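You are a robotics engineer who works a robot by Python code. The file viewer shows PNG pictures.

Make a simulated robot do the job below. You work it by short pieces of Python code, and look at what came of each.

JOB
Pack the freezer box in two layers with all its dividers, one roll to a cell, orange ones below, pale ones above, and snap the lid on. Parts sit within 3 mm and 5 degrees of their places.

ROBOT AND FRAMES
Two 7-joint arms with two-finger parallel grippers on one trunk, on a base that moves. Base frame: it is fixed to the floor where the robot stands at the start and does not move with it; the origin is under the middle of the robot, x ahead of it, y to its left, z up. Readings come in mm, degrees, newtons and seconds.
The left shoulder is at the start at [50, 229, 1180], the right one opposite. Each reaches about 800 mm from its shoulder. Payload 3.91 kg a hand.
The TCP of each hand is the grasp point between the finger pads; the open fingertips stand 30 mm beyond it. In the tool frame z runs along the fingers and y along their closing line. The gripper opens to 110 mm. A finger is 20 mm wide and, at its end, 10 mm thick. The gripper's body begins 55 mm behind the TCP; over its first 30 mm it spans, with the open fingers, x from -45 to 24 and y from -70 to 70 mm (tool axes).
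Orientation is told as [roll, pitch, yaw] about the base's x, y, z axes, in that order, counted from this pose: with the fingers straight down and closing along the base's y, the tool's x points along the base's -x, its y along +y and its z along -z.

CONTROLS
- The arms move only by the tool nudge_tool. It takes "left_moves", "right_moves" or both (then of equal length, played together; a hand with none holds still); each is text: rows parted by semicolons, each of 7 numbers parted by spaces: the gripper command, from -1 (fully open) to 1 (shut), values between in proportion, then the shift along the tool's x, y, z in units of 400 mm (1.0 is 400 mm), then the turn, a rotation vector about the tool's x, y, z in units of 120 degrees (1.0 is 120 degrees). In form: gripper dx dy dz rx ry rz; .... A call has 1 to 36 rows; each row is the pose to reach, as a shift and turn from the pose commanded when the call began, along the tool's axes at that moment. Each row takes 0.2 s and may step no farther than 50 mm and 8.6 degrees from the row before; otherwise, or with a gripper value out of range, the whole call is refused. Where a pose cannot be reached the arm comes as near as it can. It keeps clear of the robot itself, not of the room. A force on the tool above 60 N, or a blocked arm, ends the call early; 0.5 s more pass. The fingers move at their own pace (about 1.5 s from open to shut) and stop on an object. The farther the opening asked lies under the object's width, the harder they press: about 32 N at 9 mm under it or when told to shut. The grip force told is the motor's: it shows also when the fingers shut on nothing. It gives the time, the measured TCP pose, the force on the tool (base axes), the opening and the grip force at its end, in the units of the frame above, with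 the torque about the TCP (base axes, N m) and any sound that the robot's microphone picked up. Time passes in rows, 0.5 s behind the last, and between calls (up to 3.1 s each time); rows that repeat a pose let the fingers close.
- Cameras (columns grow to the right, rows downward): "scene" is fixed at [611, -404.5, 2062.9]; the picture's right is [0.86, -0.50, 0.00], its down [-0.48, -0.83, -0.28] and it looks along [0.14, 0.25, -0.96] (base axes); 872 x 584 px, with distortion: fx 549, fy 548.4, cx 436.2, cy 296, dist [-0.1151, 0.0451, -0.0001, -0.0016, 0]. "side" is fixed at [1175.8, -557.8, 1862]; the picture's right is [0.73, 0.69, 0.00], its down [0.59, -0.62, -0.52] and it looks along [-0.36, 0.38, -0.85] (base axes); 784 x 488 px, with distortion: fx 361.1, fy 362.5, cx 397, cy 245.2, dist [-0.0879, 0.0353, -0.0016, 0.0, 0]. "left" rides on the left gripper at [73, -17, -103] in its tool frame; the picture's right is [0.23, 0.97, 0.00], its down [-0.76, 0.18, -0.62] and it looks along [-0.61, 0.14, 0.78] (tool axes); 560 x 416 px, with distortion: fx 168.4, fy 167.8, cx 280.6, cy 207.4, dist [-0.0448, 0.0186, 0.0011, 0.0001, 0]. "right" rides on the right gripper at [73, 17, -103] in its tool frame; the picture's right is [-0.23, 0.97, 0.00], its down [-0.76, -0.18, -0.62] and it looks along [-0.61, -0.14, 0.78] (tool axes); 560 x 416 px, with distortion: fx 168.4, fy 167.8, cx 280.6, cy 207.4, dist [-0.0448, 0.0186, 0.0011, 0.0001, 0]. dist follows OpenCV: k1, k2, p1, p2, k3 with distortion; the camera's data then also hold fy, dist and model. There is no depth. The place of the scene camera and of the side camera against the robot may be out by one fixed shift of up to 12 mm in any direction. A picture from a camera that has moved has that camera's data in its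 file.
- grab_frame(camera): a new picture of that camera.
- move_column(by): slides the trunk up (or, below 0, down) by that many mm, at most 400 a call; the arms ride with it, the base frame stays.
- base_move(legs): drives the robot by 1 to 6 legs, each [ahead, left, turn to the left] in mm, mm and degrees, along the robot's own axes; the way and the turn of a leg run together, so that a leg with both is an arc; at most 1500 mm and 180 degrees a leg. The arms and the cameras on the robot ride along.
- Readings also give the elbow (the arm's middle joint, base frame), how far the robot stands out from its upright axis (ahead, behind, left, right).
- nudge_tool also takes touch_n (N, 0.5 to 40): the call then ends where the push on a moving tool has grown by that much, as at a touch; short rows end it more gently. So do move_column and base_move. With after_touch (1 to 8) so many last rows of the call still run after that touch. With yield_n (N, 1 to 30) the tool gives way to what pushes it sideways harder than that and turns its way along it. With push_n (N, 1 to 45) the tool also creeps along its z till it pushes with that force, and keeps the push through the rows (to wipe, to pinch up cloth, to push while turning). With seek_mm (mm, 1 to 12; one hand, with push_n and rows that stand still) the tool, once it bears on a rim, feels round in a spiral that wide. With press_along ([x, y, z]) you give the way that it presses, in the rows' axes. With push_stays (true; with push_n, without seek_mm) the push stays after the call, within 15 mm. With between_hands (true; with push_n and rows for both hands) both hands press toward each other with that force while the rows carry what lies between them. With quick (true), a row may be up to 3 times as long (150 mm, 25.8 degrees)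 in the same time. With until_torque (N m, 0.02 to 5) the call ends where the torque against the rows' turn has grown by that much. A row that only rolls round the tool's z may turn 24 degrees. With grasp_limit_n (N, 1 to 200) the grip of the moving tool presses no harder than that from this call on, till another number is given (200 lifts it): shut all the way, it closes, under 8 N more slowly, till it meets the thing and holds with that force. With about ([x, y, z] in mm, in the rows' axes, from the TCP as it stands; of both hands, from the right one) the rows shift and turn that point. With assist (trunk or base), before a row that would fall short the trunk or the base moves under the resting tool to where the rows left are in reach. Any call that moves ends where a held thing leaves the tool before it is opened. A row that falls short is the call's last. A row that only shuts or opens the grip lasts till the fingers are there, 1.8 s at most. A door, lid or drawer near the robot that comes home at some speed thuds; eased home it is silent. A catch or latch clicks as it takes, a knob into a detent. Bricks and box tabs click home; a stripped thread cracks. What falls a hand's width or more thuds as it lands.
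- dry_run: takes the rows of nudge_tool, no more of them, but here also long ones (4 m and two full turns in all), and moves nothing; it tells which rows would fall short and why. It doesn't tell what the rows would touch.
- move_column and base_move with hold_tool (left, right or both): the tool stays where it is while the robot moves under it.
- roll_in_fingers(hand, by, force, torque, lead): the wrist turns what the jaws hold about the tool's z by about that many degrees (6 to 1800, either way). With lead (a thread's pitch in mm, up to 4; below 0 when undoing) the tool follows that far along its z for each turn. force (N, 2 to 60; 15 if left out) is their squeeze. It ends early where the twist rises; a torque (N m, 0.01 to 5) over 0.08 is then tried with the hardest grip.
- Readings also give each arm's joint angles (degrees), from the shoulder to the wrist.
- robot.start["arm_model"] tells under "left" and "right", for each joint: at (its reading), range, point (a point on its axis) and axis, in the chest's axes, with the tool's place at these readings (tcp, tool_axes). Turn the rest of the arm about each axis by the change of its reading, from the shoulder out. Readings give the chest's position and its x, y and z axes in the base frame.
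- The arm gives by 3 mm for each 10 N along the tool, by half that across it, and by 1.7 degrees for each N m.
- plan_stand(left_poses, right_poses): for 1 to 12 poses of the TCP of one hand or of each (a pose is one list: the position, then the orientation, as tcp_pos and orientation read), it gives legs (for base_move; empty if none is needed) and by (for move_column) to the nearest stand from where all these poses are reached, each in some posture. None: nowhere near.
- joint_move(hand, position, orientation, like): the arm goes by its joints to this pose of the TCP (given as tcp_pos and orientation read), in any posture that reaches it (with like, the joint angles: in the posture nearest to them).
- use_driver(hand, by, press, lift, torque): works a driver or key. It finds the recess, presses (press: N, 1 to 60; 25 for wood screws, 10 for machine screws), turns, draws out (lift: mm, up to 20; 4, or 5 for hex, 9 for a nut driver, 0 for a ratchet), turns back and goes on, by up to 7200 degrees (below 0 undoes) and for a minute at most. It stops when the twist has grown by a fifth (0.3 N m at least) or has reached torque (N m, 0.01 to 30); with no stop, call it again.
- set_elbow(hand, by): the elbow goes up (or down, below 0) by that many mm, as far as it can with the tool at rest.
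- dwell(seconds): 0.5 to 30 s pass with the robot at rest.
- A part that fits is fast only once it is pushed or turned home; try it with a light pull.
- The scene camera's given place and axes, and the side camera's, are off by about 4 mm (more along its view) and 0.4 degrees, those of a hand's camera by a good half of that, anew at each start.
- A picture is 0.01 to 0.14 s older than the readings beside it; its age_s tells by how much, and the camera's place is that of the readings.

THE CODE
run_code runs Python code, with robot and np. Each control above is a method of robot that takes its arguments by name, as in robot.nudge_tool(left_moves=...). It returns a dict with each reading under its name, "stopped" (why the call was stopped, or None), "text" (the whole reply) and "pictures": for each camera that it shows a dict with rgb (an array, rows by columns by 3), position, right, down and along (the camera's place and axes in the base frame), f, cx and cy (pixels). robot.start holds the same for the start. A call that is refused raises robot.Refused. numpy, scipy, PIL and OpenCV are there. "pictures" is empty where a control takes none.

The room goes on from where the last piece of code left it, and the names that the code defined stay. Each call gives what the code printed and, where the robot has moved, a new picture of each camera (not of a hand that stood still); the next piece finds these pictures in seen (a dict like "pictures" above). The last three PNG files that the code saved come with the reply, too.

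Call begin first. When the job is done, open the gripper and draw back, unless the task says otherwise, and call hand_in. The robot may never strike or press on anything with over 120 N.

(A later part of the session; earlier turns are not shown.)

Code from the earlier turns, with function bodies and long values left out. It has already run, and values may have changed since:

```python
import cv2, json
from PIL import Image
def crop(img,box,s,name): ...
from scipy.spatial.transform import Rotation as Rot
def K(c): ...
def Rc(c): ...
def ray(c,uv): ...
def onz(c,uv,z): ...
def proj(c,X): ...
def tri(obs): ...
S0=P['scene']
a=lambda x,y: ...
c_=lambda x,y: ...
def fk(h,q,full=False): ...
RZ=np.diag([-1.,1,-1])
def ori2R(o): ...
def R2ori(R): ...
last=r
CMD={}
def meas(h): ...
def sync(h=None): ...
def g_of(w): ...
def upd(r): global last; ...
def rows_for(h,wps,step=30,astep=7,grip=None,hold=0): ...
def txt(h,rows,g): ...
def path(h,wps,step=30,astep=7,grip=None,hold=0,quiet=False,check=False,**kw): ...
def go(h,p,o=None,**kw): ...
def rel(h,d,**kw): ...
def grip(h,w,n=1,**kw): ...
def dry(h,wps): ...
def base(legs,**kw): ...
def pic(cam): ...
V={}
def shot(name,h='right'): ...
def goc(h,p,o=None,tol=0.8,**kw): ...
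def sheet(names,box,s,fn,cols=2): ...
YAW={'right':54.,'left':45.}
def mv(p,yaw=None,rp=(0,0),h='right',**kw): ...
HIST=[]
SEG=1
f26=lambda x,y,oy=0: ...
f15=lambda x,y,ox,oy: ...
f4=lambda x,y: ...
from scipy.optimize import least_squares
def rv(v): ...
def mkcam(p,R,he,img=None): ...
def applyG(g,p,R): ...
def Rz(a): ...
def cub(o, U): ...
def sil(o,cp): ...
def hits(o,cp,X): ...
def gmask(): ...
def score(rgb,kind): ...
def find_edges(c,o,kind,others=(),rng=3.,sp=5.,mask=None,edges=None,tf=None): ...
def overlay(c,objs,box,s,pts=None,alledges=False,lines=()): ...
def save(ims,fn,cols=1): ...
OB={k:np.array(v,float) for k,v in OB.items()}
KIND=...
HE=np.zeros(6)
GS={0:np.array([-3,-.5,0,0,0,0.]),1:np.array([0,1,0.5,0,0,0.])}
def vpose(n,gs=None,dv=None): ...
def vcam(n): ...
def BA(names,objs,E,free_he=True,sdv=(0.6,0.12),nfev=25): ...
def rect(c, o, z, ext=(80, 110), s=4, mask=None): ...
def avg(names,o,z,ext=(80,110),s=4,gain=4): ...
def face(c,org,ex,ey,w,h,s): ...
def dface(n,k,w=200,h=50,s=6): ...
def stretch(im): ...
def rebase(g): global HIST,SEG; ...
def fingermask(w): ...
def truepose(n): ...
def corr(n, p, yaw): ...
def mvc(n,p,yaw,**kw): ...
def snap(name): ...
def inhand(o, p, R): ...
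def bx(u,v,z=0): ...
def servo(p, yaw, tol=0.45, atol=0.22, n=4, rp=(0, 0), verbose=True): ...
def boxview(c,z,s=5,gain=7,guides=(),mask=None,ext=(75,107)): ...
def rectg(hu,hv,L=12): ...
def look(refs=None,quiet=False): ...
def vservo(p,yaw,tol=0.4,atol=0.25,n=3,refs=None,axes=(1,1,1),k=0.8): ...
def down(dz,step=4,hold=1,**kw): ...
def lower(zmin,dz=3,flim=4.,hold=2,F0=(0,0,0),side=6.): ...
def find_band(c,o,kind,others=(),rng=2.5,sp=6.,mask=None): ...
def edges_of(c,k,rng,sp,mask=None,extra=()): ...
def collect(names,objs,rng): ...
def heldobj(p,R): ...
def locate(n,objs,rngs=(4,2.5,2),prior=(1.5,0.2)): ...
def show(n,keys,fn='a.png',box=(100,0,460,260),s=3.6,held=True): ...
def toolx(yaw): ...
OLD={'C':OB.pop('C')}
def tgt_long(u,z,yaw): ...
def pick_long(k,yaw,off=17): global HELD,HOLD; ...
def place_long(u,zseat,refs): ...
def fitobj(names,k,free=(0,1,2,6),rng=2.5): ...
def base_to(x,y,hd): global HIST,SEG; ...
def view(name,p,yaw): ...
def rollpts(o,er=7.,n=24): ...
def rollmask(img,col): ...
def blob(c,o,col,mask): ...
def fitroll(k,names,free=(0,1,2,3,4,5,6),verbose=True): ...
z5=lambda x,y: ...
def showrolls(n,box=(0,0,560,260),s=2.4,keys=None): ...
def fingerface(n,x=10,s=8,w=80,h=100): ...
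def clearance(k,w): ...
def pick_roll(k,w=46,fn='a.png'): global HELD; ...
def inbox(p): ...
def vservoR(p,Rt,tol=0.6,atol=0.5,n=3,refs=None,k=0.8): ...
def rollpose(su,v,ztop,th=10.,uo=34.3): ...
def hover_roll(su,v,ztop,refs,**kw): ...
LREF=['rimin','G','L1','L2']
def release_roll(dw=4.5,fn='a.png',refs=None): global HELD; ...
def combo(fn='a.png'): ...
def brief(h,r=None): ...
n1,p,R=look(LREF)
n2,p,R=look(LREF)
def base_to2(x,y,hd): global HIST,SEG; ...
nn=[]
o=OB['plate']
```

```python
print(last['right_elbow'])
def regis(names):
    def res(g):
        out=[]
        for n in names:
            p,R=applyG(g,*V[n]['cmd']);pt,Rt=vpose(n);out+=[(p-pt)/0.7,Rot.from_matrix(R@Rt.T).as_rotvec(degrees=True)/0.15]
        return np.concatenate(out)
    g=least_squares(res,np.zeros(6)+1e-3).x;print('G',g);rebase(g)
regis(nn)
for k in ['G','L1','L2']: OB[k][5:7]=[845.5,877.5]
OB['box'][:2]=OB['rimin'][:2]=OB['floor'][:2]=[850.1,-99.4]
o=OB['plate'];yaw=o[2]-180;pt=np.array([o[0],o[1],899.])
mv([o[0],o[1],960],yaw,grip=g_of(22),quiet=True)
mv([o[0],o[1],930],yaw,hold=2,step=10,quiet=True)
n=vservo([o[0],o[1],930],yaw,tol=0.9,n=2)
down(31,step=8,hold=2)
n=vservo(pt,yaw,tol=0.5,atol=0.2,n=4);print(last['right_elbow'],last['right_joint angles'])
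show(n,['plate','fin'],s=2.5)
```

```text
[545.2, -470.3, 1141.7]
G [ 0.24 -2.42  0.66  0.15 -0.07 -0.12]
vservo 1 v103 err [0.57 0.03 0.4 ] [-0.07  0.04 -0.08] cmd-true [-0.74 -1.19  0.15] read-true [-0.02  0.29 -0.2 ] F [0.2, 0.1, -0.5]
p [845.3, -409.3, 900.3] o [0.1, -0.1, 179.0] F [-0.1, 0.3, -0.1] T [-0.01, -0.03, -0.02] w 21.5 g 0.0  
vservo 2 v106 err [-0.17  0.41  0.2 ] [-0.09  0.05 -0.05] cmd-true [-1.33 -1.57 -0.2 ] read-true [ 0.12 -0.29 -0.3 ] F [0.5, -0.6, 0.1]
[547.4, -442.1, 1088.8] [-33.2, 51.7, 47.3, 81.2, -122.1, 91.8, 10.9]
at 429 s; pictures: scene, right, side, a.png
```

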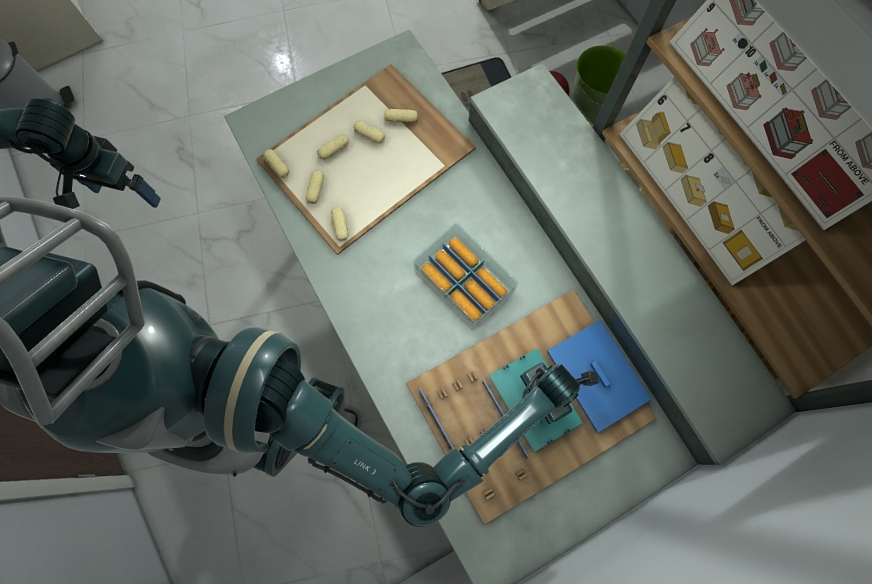

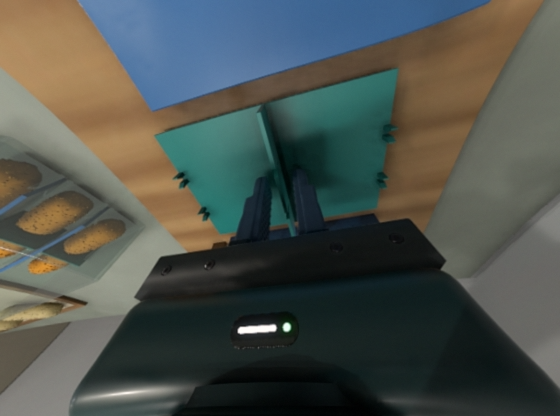

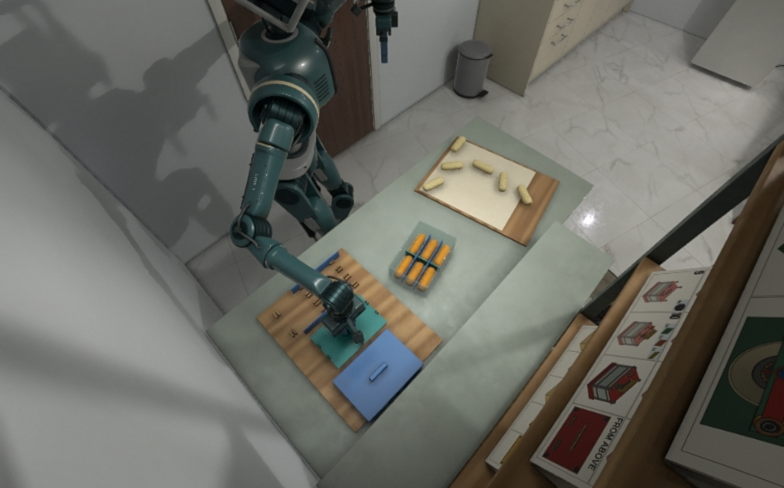

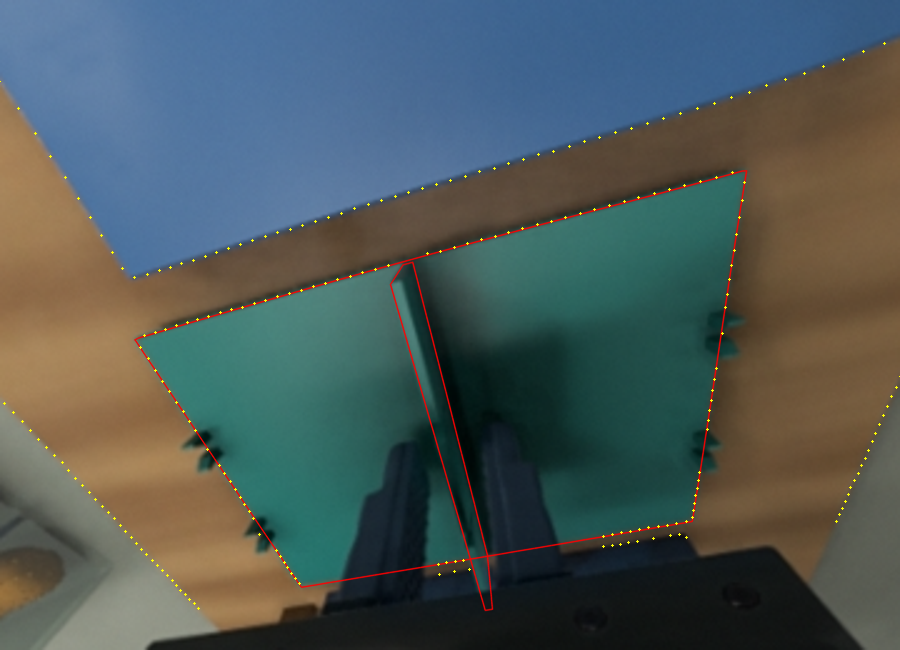

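```python
grip('right',0,grasp_limit_n=200)
r=upd(robot.dwell(seconds=0.5));brief('right')
n,p,R=look(['board','lid','B','A'])
HOLD=inhand(OB['plate'],p,R);print(HOLD)
down(-15,step=4,hold=1);down(-45,step=12,hold=2)
OLD['plate']=OB.pop('plate');OLD['fin']=OB.pop('fin')
def fit_inhand(n,o0,kind,free6=(0,1,2,3,4,5),others=(),verbose=True):
    # object pose in a "level tool frame" (tool at origin, yaw 0, fingers down); returns offset and rotation vector
    v=V[n];mask=fingermask(v['w']);x=np.zeros(6)
    def cam(x):
        Q=rv(x[3:]);cen=np.array([o0[0],o0[1],(o0[5]+o0[6])/2])
        # camera as seen from the object's nominal frame
        p=Q.T@(np.zeros(3)-cen-x[:3])+cen;return mkcam(p,Q.T@RZ,HE,v['rgb'])
    for rng in(3,2):
        e=find_edges(cam(x),o0,kind,others,rng=rng,sp=3,mask=mask)
        def res(x):
            r=((proj(cam(x),cub(o0,e[:,:3]))-e[:,3:5])*e[:,5:7]).sum(1)/0.3
            return np.r_[np.sign(r)*np.sqrt(np.log1p(r*r)),x[:3]/1.5,x[3:]/0.7]
        s=least_squares(res,x+1e-3);x=s.x
    if verbose: print('in hand dev',x,len(e),np.sqrt(np.mean(s.fun**2)).round(2))
    return x,cam(x),e
PL0=np.array([0,0,0,124.14,187.9,-42.2,-40.2]);FIN0=np.array([0,0,0,123,3,-40.2,-8.2])
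HELD=[(np.array([0,0,41.2]),(124.1,187.9,2)),(np.array([0,0,24.2]),(123,3,32))]
n,p,R=look(['board','lid','B','A'])
x,c,e=fit_inhand(n,PL0,'green',others=[FIN0])
save([overlay(c,[PL0,FIN0],(100,0,460,260),3,pts=e[:,3:5])],'a.png')
```

```text
p [843.9, -409.6, 898.9] o [-0.1, 0.2, 178.9] F [-0.4, 0.1, 0.6] T [-0.03, -0.05, -0.03] w 2.5 g 32.2  
p [843.9, -409.6, 898.9] o [-0.1, 0.2, 178.9] F [-0.1, -0.2, 0.2] T [-0.03, -0.03, -0.03] w 2.4 g 31.8  
v107 true [ 843.86 -409.36  899.14] [ -0.11   0.23 178.98] inbox [ -75.75 -300.63] dev [1.2  1.43 0.14] read-true [ 0.04 -0.24 -0.24] {'board': 88, 'lid': 66, 'B': 8} rms 0.26
(array([ 0.13,  0.34, 41.16]), array([[ 1., -0.,  0.],
       [-0., -1., -0.],
       [ 0.,  0., -1.]]))
p [843.5, -410.1, 913.1] o [-0.2, 0.2, 178.9] F [-0.2, 0.6, -0.5] T [-0.02, 0.02, -0.06] w 2.4 g 32.1  
p [842.5, -410.3, 959.9] o [-0.1, 0.1, 178.9] F [-0.1, 0.6, 0.4] T [0.04, 0.01, -0.03] w 2.4 g 31.8  
v108 true [ 843.05 -409.59  959.83] [ -0.2    0.16 178.98] inbox [ -76.59 -300.67] dev [0.4  1.2  0.83] read-true [-0.55 -0.71  0.07] {'board': 134, 'lid': 74} rms 0.25
in hand dev [-0.53  0.31 -0.24 -0.06 -0.02  0.09] 156 0.47
at 432 s; pictures: scene, right, side, a.png
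```

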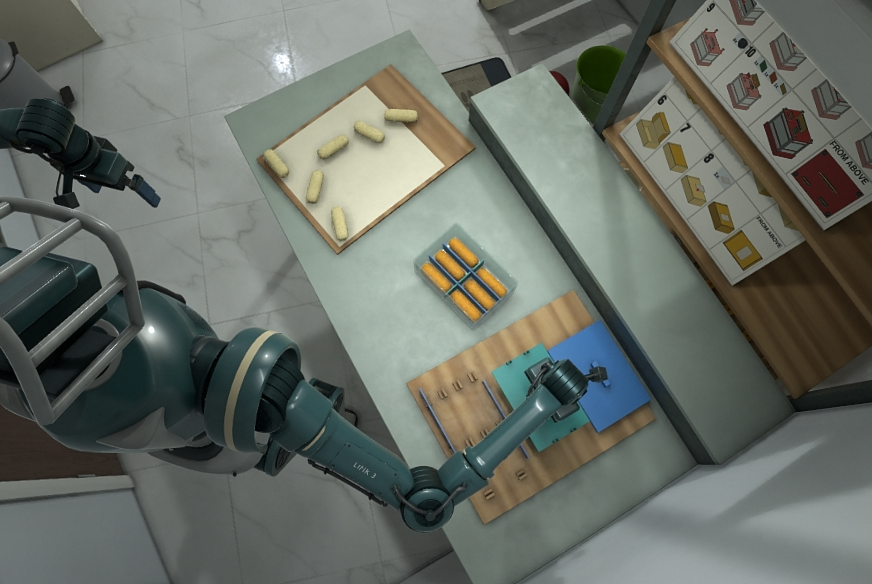

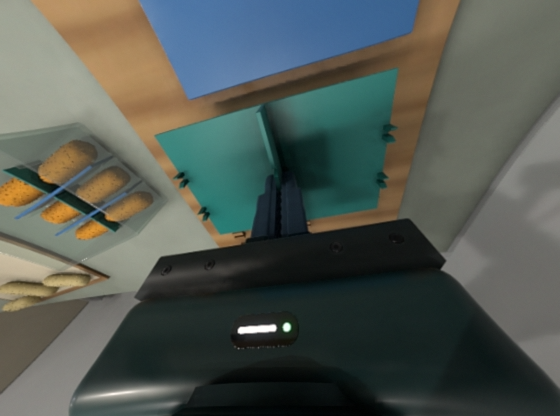

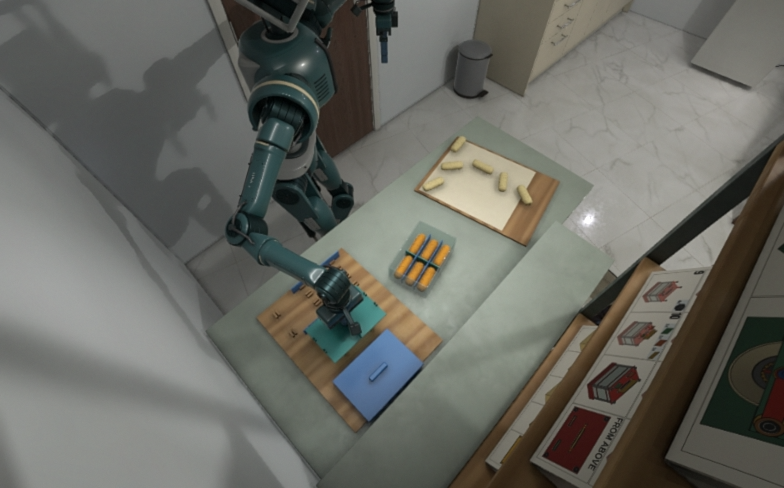

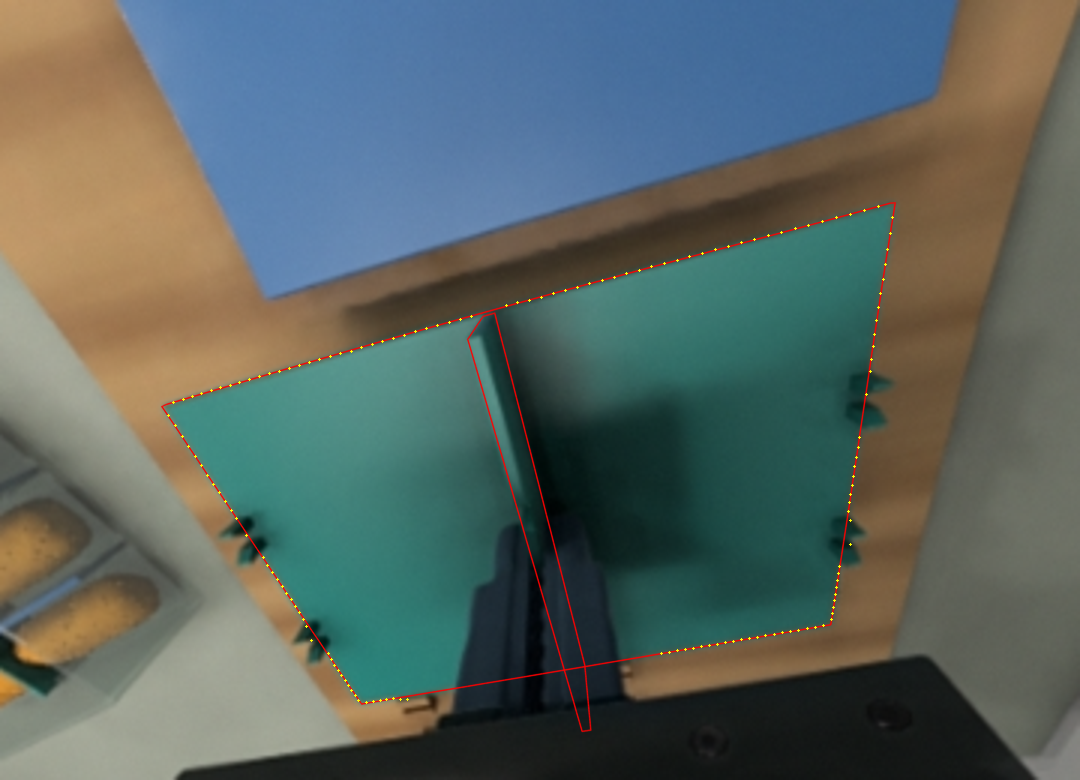

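```python
cs=np.array([onz(S0,z5(*q),846)+[-13,-6,0] for q in[(58,522),(728,46),(1155,464),(464,997)]]);print(cs)
e1=(cs[1]-cs[0]+cs[2]-cs[3])/2;e2=(cs[0]-cs[3]+cs[1]-cs[2])/2
OB['tray']=np.array([*cs.mean(0)[:2],np.degrees(np.arctan2(e1[1],e1[0])),np.linalg.norm(e1),np.linalg.norm(e2),841,846.]);KIND['tray']='wood'
tv=['t%d'%i for i in range(7)]
fitobj(tv,'tray',free=(0,1,2,3,4,6,5),rng=6);fitobj(tv,'tray',free=(0,1,2,3,4,6,5),rng=3)
tv=['q0','q3','q4','q5','box13','box-167','box-122','r1','r3','s0','s1','s3','t8','h1','v12','v4']
fitobj(tv,'tray',free=(1,2,5,6),rng=3)
REF=['A','B','board','lid','tray','rimin']
go('right',[*CMD['right'][0][:2],1000],step=15,quiet=True)
yp=OB['box'][2]-180
mv(bx(-0.4,0.3,1000),yp,step=20,quiet=True)
mv(bx(-0.4,0.3,968),yp,step=8,hold=2,quiet=True)
n=vservo(bx(-0.4,0.3,965),yp,tol=0.4,atol=0.15,n=4)
look(['board','lid','B','tray']);n,p,R=look()
show(n,['rimin'],s=3.6,box=(100,20,460,260))
```

```text
[[ 567.05  446.48  846.  ]
 [1002.42  530.86  846.  ]
 [1064.24  191.39  846.  ]
 [ 629.14  109.46  846.  ]]
tray [812.88 316.97  10.48 445.16 343.48 841.   844.1 ] inbox [ 57.33 414.08] n 1132
tray [812.59 316.8   10.51 446.22 344.63 841.   843.25] inbox [ 57.   413.98] n 1107
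Traceback (most recent call last):
  File "code57", line 8, in <module>
    fitobj(tv,'tray',free=(1,2,5,6),rng=3)
    ~~~~~~^^^^^^^^^^^^^^^^^^^^^^^^^^^^^^^^
  File "code40", line 17, in fitobj
    Es={n:edges_of(vcam(n),k,rng,4,fingermask(V[n]['w'])) for n in names}
                                              ~~~~^^^^^
KeyError: 'w'
at 432 s; pictures: none, as the robot has not moved
```

```python
for n in V: V[n].setdefault('w',110)
OB['tray'][5:7]=[841,846.5]
fitobj(tv,'tray',free=(1,2,5,6),rng=4);fitobj(tv,'tray',free=(1,2,5,6),rng=2.5)
REF=['A','B','board','lid','tray','rimin']
go('right',[*CMD['right'][0][:2],1000],step=15,quiet=True)
yp=OB['box'][2]-180
mv(bx(-0.4,0.3,1000),yp,step=20,quiet=True)
mv(bx(-0.4,0.3,968),yp,step=8,hold=2,quiet=True)
n=vservo(bx(-0.4,0.3,965),yp,tol=0.4,atol=0.15,n=4)
look(['board','lid','B','tray']);n,p,R=look()
show(n,['rimin'],s=3.6,box=(100,20,460,260))
```

```text
tray [812.59 318.32  10.42 446.22 344.63 840.81 844.12] inbox [ 57.34 415.47] n 1881
tray [812.59 318.33  10.42 446.22 344.63 840.8  844.13] inbox [ 57.35 415.47] n 1909
vservo 4 v113 err [0.43 0.08 0.51] [ 0.14 -0.09 -0.1 ] cmd-true [-0.35 -1.35 -0.13] read-true [ 1.33 -0.08  0.99] F [0.3, -1.5, -0.7]
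v114 true [850.1  -99.16 965.49] [  -0.12    0.1  -167.12] inbox [0.05 0.24] dev [0.38 1.31 0.12] read-true [ 1.3  -0.04  1.01] {'board': 78, 'lid': 8, 'B': 94, 'tray': 139} rms 0.38
v115 true [850.2  -99.18 965.51] [  -0.13    0.1  -167.12] inbox [0.15 0.2 ] dev [0.48 1.29 0.14] read-true [ 1.2  -0.02  0.99] {'B': 94, 'board': 78, 'lid': 10, 'tray': 138} rms 0.37
at 441 s; pictures: scene, right, side, a.png
```

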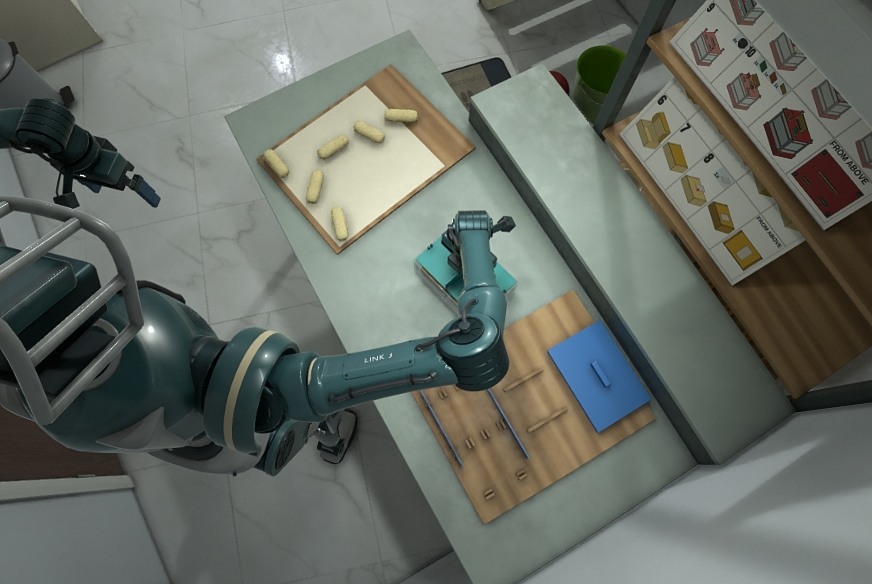

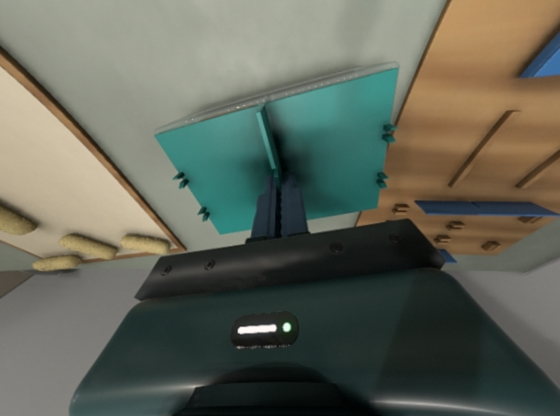

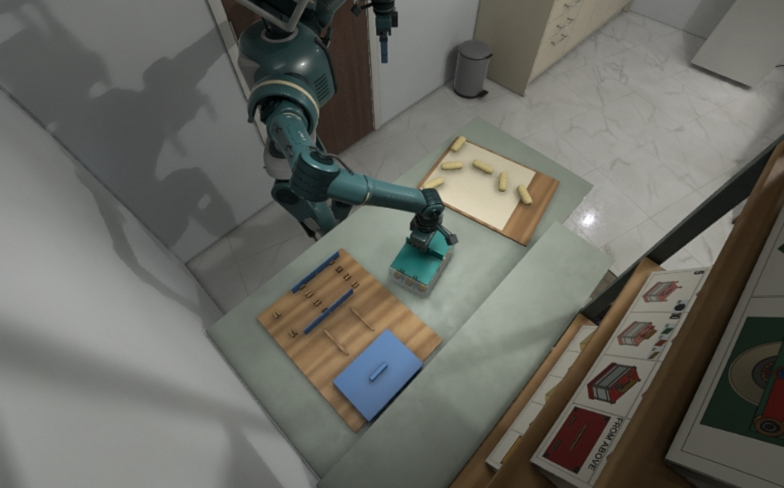

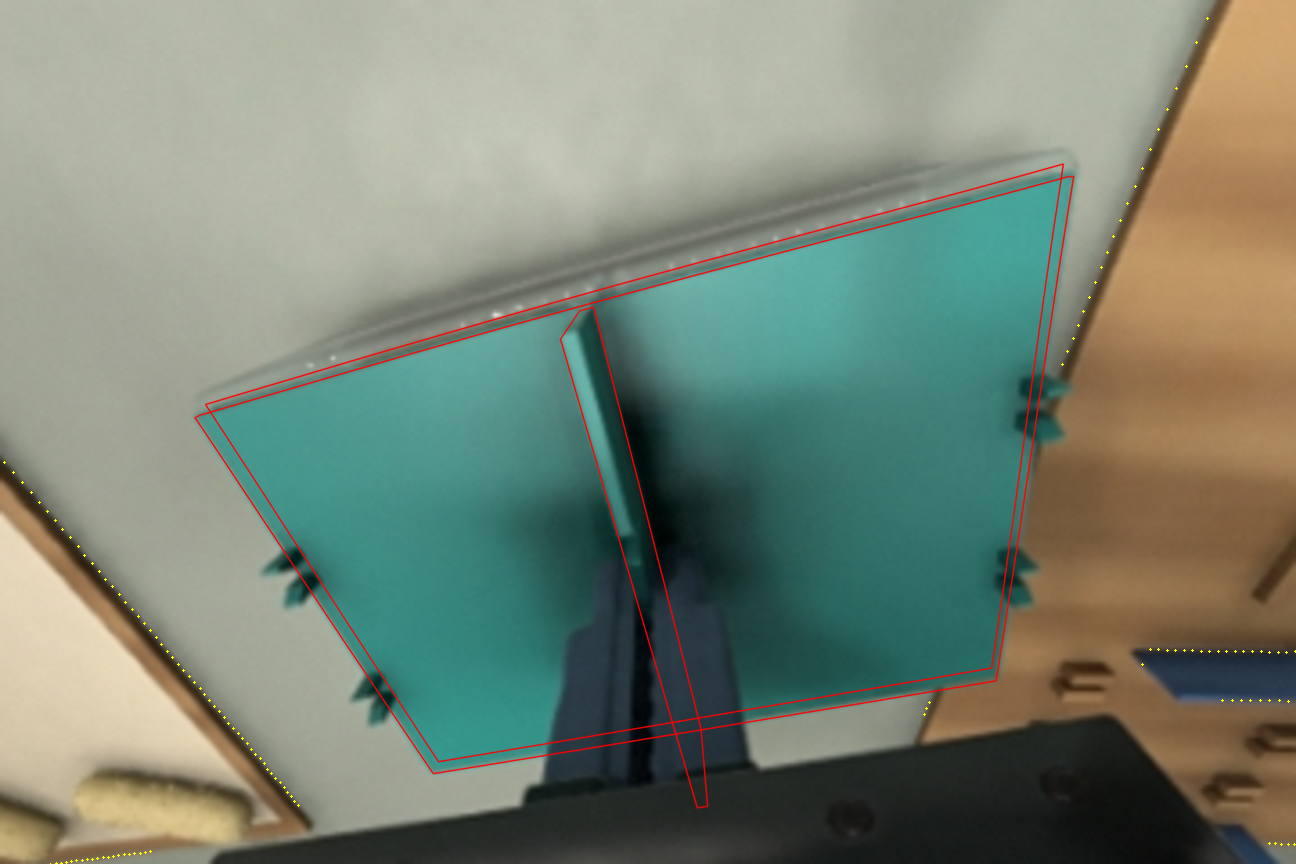

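```python
def creep(uv,yaw,zend,dz=1.5,flim=2.2,tlim=0.13,k=0.5,refs=None,hold=3):
    tgt=bx(uv[0],uv[1]);Rt=ori2R([0,0,yaw])
    n,p,R=look(refs,quiet=True)
    while CMD['right'][0][2]>zend:
        e=tgt-p;e[2]=0;e=np.clip(e,-1.5,1.5)*k
        r=go('right',CMD['right'][0]+e+[0,0,-dz],step=3,hold=hold,quiet=True)
        n,p,R=look(refs,quiet=True);F=np.array(r['right_force']);T=np.array(r['right_wrist_torque']);Q=Rz(OB['box'][2]).T
        snd=[l for l in r['text'].split('\n') if 'sound' in l.lower() or 'click' in l.lower() or 'thud' in l.lower()]
        print('cmdz %.1f'%CMD['right'][0][2],'true',inbox(p),R2ori(R),'Fbox',Q@F,'Tbox',Q@T,r['stopped'] or '',snd or '')
        if r['stopped'] or F[2]>flim or np.hypot(*T[:2])>tlim or np.hypot(*F[:2])>5: return False
    return True
ok=creep((-0.4,0.3),yp,954)
n,p,R=look();show(n,['rimin'],s=3,box=(100,20,460,260))
```

```text
cmdz 963.9 true [ -1.23   0.14 963.86] [  -0.15    0.12 -167.15] Fbox [-0.2   0.46 -0.7 ] Tbox [-0.   -0.01  0.01]  
cmdz 962.4 true [ -0.65   0.32 961.62] [  -0.13    0.12 -167.13] Fbox [-0.25  0.67 -1.2 ] Tbox [-0.02  0.05  0.  ]  
cmdz 960.9 true [ -0.68   0.38 961.07] [  -0.12    0.11 -167.14] Fbox [ 0.73 -0.37 -0.7 ] Tbox [ 0.03  0.02 -0.02]  
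cmdz 959.4 true [ -0.77   0.28 959.03] [  -0.11    0.12 -167.14] Fbox [ 0.55  0.59 -1.4 ] Tbox [ 0.01 -0.02  0.  ]  
cmdz 957.9 true [ -0.47  -0.19 957.8 ] [  -0.13    0.08 -167.1 ] Fbox [ 0.16  0.68 -0.6 ] Tbox [0.   0.01 0.01]  
cmdz 956.4 true [  0.12   0.37 955.94] [  -0.12   -0.04 -167.14] Fbox [-1.77 -0.11 -0.7 ] Tbox [ 0.02  0.07 -0.02]  
cmdz 954.9 true [ -0.05   0.42 954.52] [  -0.16    0.09 -167.14] Fbox [-1.34  0.41  0.  ] Tbox [ 0.01 -0.01 -0.01]  
cmdz 953.4 true [ -0.11   0.31 952.81] [  -0.16    0.08 -167.14] Fbox [-0.82 -0.43  0.  ] Tbox [-0.01  0.02  0.01]  
v125 true [849.89 -99.04 952.8 ] [  -0.15    0.09 -167.13] inbox [-0.12  0.39] dev [ 0.02  1.16 -0.58] read-true [0.11 0.44 0.3 ] {'B': 84, 'board': 68, 'lid': 4, 'tray': 129, 'rimin': 61} rms 0.43
at 448 s; pictures: scene, right, side, a.png
```

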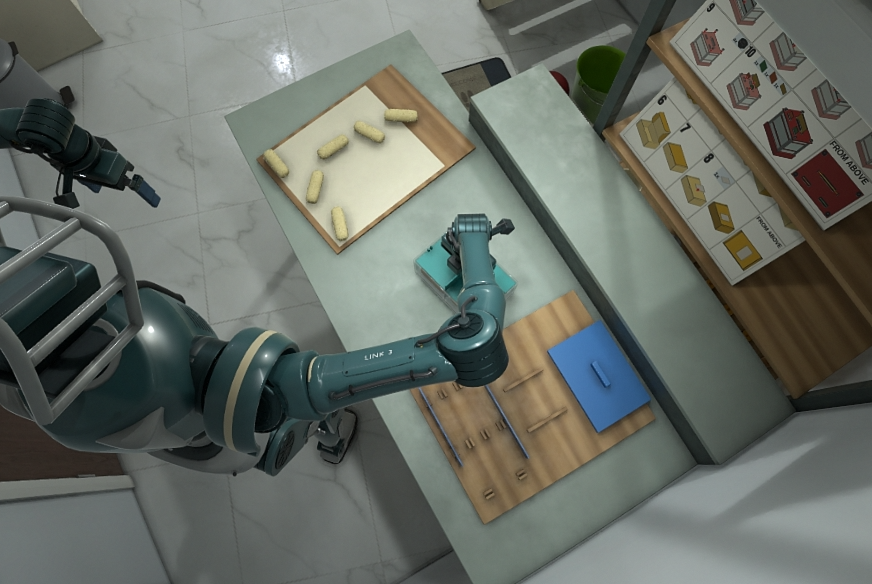

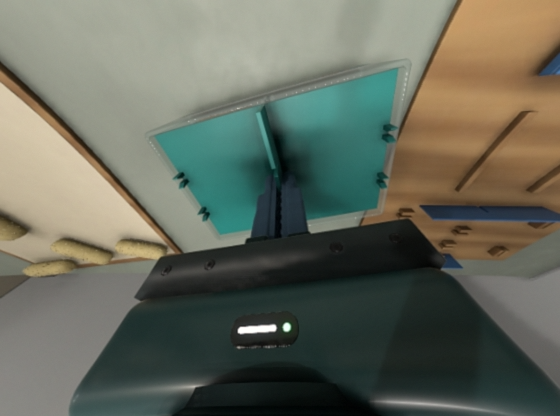

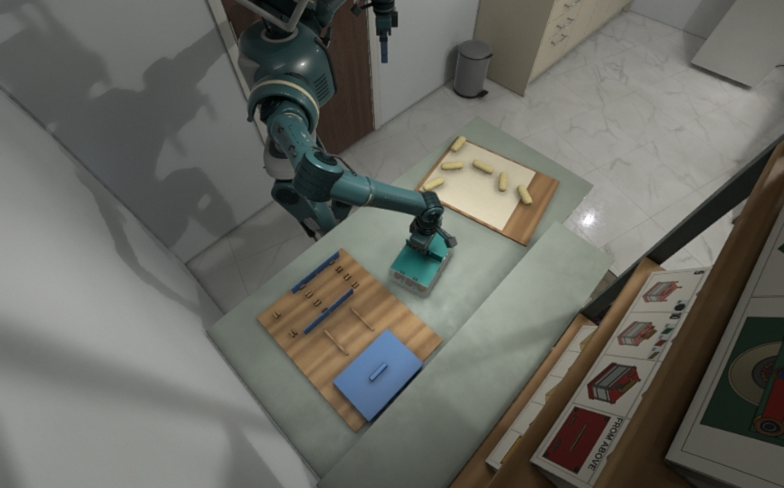

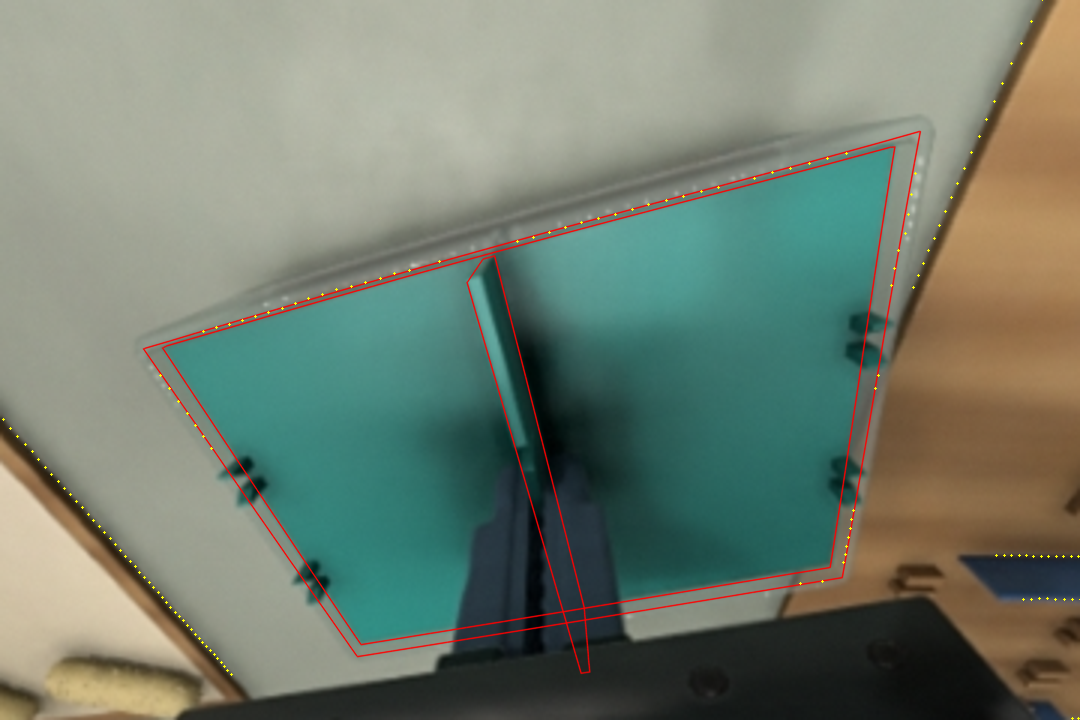

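```python
ok=creep((-0.5,0.3),yp,926,dz=4,flim=2.5,tlim=0.16,hold=2)
if ok: ok=creep((-0.5,0.3),yp,915,dz=1.5,flim=3.5,tlim=0.25,k=0.2,hold=2)
n,p,R=look();x,c,e=fit_inhand(n,PL0,'green',others=[FIN0])
```

```text
cmdz 949.4 true [ -0.2    0.17 949.45] [  -0.17    0.09 -167.12] Fbox [-0.69 -0.76  0.5 ] Tbox [0.02 0.04 0.  ]  
cmdz 945.4 true [ -0.45   0.21 944.99] [  -0.13    0.11 -167.12] Fbox [-0.4  -0.42 -0.8 ] Tbox [ 0.02 -0.01  0.03]  
cmdz 941.4 true [ -0.88  -0.51 941.98] [  -0.15    0.13 -167.13] Fbox [ 0.37  0.73 -1.4 ] Tbox [0. 0. 0.]  
cmdz 937.4 true [  0.21   0.17 937.79] [  -0.16    0.07 -167.17] Fbox [ 0.91  0.4  -0.3 ] Tbox [-0.01  0.01 -0.03]  
cmdz 933.4 true [ -1.36   0.82 933.66] [  -0.15    0.14 -167.15] Fbox [ 1.   -0.13  0.1 ] Tbox [ 0.01 -0.    0.  ]  
cmdz 929.4 true [ -1.85   0.17 928.89] [  -0.15    0.17 -167.15] Fbox [ 0.02 -0.82 -0.7 ] Tbox [ 0.    0.   -0.01]  
cmdz 925.4 true [  0.25   0.44 924.81] [  -0.14    0.01 -167.17] Fbox [-0.02 -0.1  -0.7 ] Tbox [0.03 0.08 0.  ]  
cmdz 923.9 true [  0.2    0.04 923.79] [  -0.14    0.05 -167.17] Fbox [-0.81  0.49 -0.4 ] Tbox [0.   0.02 0.02]  
cmdz 922.4 true [  0.17   0.11 922.62] [  -0.17    0.09 -167.18] Fbox [-0.26 -0.25 -0.4 ] Tbox [-0.01  0.03 -0.01]  
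cmdz 920.9 true [  0.17   0.26 920.7 ] [  -0.08    0.15 -167.18] Fbox [-0.32  0.38  0.  ] Tbox [-0.02  0.04  0.  ]  
cmdz 919.4 true [  0.1    0.33 920.57] [  -0.06    0.24 -167.17] Fbox [-0.19  0.04  1.8 ] Tbox [-0.07 -0.04 -0.02]  
cmdz 917.9 true [  0.07   0.3  920.53] [  -0.07    0.25 -167.19] Fbox [-1.01 -1.72  6.5 ] Tbox [-0.08 -0.02  0.03]  
v140 true [850.1  -99.08 920.51] [  -0.07    0.25 -167.19] inbox [0.07 0.31] dev [0.44 0.72 2.64] read-true [ 0.4   1.48 -0.01] {'B': 71, 'board': 42, 'tray': 105, 'rimin': 81} rms 0.42
in hand dev [-0.48  0.42 -0.04 -0.    0.03  0.11] 83 0.5
at 458 s; pictures: scene, right, side
```

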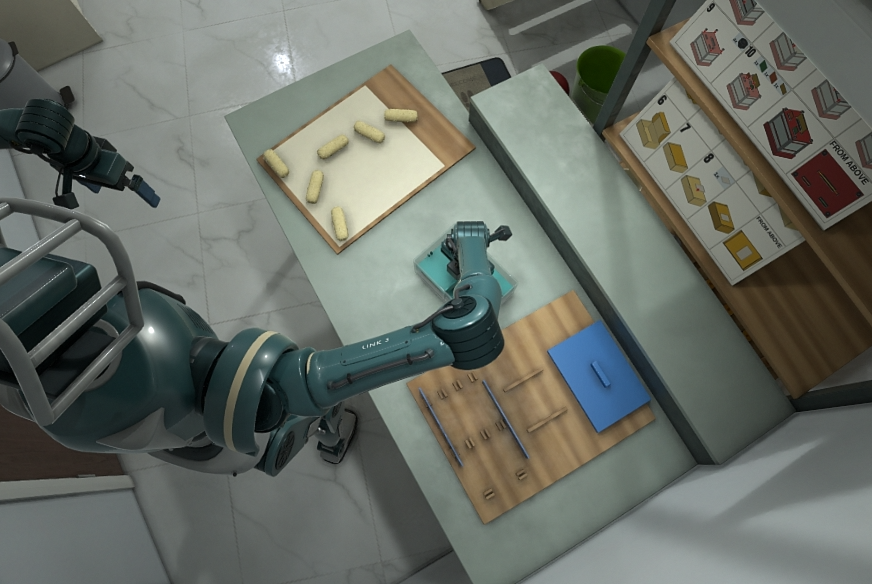

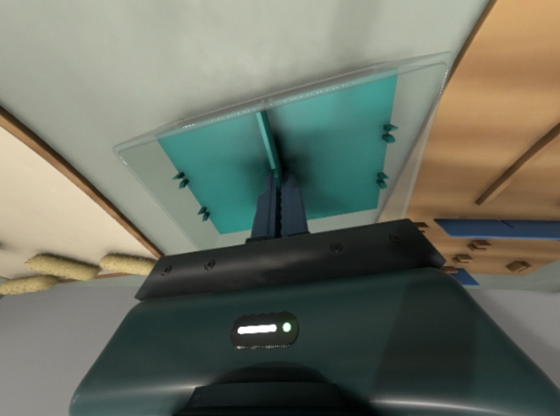

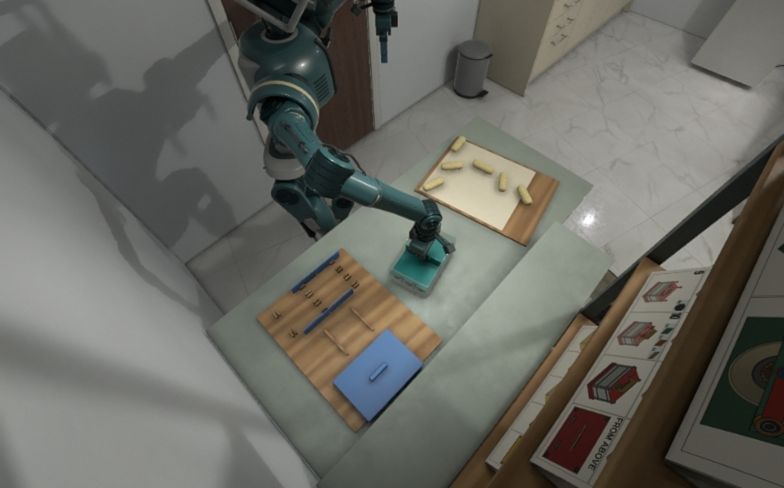

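```python
down(-2,quiet=True)
grip('right',20)
down(-35,step=10,quiet=True);down(-35,step=20,hold=2,quiet=True)
HELD=None
for k in['G','L1','L2','floor']: OLD[k+'_in']=OB.pop(k)
b=OB['box'];OB['plate']=np.array([b[0],b[1],b[2],124.14,187.9,878.1,880.1]);OB['fin']=np.array([b[0],b[1],b[2],123,3,880.1,912.1])
grip('right',70)
nn=[]
for i,(p,yaw) in enumerate([(bx(-25,-20,990),-167),(bx(20,0,990),10),(bx(0,-25,990),-77)]):
    mv(p,yaw,hold=2,quiet=True);n,_,_=look(['rimin','board','tray','lid','B']);nn.append(n)
fitobj(nn,'plate');OB['fin'][:3]=OB['plate'][:3]
ims=[]
for z in(858,):
    im,m=rect(vcam('p4'),np.array([700,-390,0]),z,ext=(80,100),s=4)
    for x in range(620,781,20): cv2.line(im,(0,(780-x)*4),(800,(780-x)*4),(255,0,0),1);cv2.putText(im,str(x),(0,(780-x)*4-2),0,.45,(255,255,255))
    for y in range(-490,-289,20): cv2.line(im,((-290-y)*4,0),((-290-y)*4,640),(255,0,0),1);cv2.putText(im,str(y),((-290-y)*4+2,12),0,.45,(255,255,255))
save([im,cv2.resize(overlay(vcam(nn[2]),[OB['plate'],OB['fin'],OB['rimin']],(130,0,430,240),3),(800,640))],'a.png',2)
```

```text
p [850.6, -97.5, 919.7] o [-0.2, 0.3, -167.0] F [0.7, -0.2, -0.2] T [0.0, -0.02, 0.0] w 20.3 g 0.2  
p [850.3, -97.7, 990.1] o [-0.2, 0.2, -167.0] F [-1.0, -0.4, 0.0] T [-0.02, 0.01, -0.02] w 69.7 g 0.0  
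v141 true [ 830.01 -124.18  990.02] [  -0.17    0.08 -167.16] inbox [-25.15 -19.63] dev [-0.22  0.33  0.02] read-true [0.59 1.48 1.38] {'rimin': 94, 'board': 93, 'tray': 172, 'lid': 22, 'B': 104} rms 0.35
v142 true [870.18 -94.68 988.81] [-0.03 -0.08  9.92] inbox [20.62  0.09] dev [ 0.59  0.23 -1.19] read-true [0.12 2.18 0.49] {'rimin': 78, 'board': 40, 'tray': 110, 'lid': 124, 'B': 12} rms 0.4
v143 true [ 856.16 -123.5   989.84] [  0.12  -0.05 -77.26] inbox [  0.49 -24.85] dev [ 0.45  0.26 -0.16] read-true [ 0.04  0.7  -0.74] {'rimin': 78, 'board': 36} rms 0.38
plate [850.65 -98.93  12.94 124.14 187.9  879.01 881.01] inbox [0.64 0.34] n 237
at 472 s; pictures: scene, right, side, a.png
```

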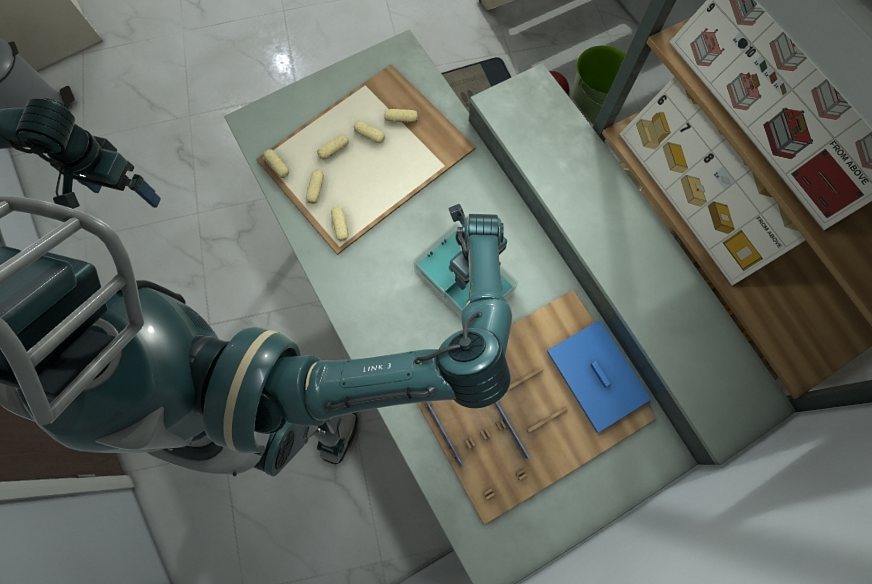

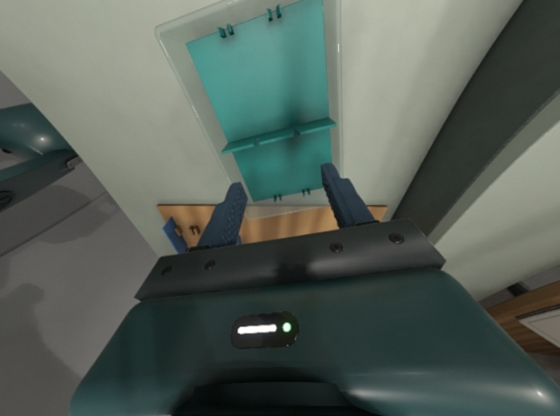

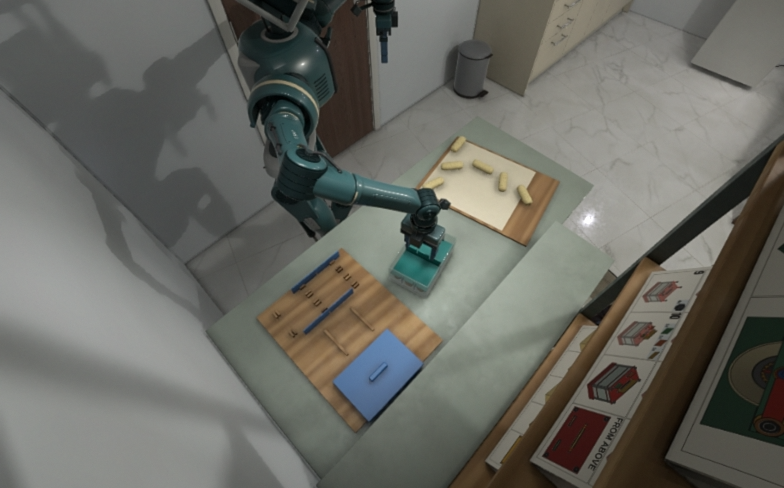

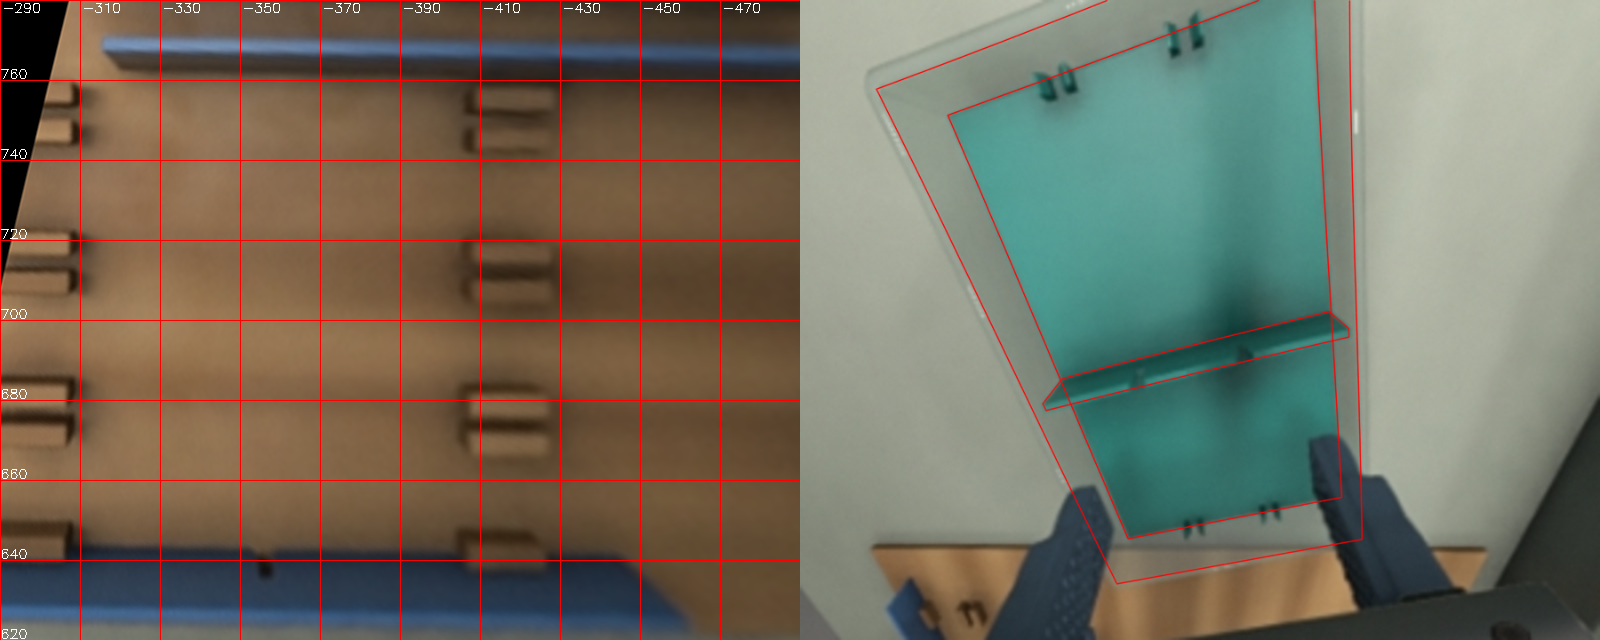

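```python
OB['plate'][5:7]=[878.5,880.5];OB['fin'][5:7]=[880.5,912.5]
REF=['A','B','board','lid','tray']
mv([800,-300,1000],-200,grip=g_of(18),quiet=True)
pick_long('B',OB['B'][2]-360,off=18.5)
print(last['right_elbow'],last['right_joint angles'])
Image.open('b.png').resize((864,624)).save('b.png')
```

```text
[ 763.86 -393.5   889.5 ] -270.99018750681284
vservo 1 v145 err [0.45 0.44 0.24] [ 0.03 -0.23 -0.  ] cmd-true [-0.86 -2.51 -0.5 ] read-true [0.79 0.16 1.06] F [0.6, -0.4, -0.6]
p [762.4, -393.2, 888.2] o [-0.2, -0.2, 89.1] F [0.9, 0.3, -0.5] T [0.0, 0.02, -0.01] w 18.6 g 0.1  
vservo 2 v149 err [ 0.48 -1.1   0.32] [-0.01 -0.23 -0.04] cmd-true [-0.68 -0.32 -0.26] read-true [-0.44  0.7   0.08] F [0.0, -0.2, -0.4]
p [764.0, -393.8, 889.9] o [-0.2, -0.2, 89.0] F [-0.9, -0.1, -0.3] T [0.0, -0.01, 0.0] w 2.1 g 31.8  
p [764.0, -393.9, 889.9] o [-0.2, -0.2, 89.0] F [0.1, 0.2, -0.3] T [-0.03, 0.0, -0.01] w 2.2 g 31.8  
v150 true [ 764.88 -394.59  889.98] [-0.1  -0.05 89.02] inbox [-149.39 -268.48] dev [1.21 0.33 0.42] read-true [-0.88  0.69 -0.08] {'A': 57, 'board': 15, 'lid': 73} rms 0.45
[17.45  1.09 24.9 ]
p [764.5, -392.2, 908.9] o [-0.2, -0.2, 89.0] F [-0.8, 0.9, 0.1] T [-0.01, 0.0, 0.0] w 2.2 g 32.3  
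v151 true [ 764.62 -392.93  909.33] [-0.12 -0.08 89.03] inbox [-149.27 -266.8 ] dev [ 0.96  1.99 -0.24] read-true [-0.12  0.73 -0.43] {'A': 65, 'board': 16, 'lid': 89} rms 0.38
[646.7, -385.8, 1376.1] [-8.0, 117.7, -67.1, 102.6, -38.9, 19.5, 93.6]
at 486 s; pictures: scene, right, side, b.png
```

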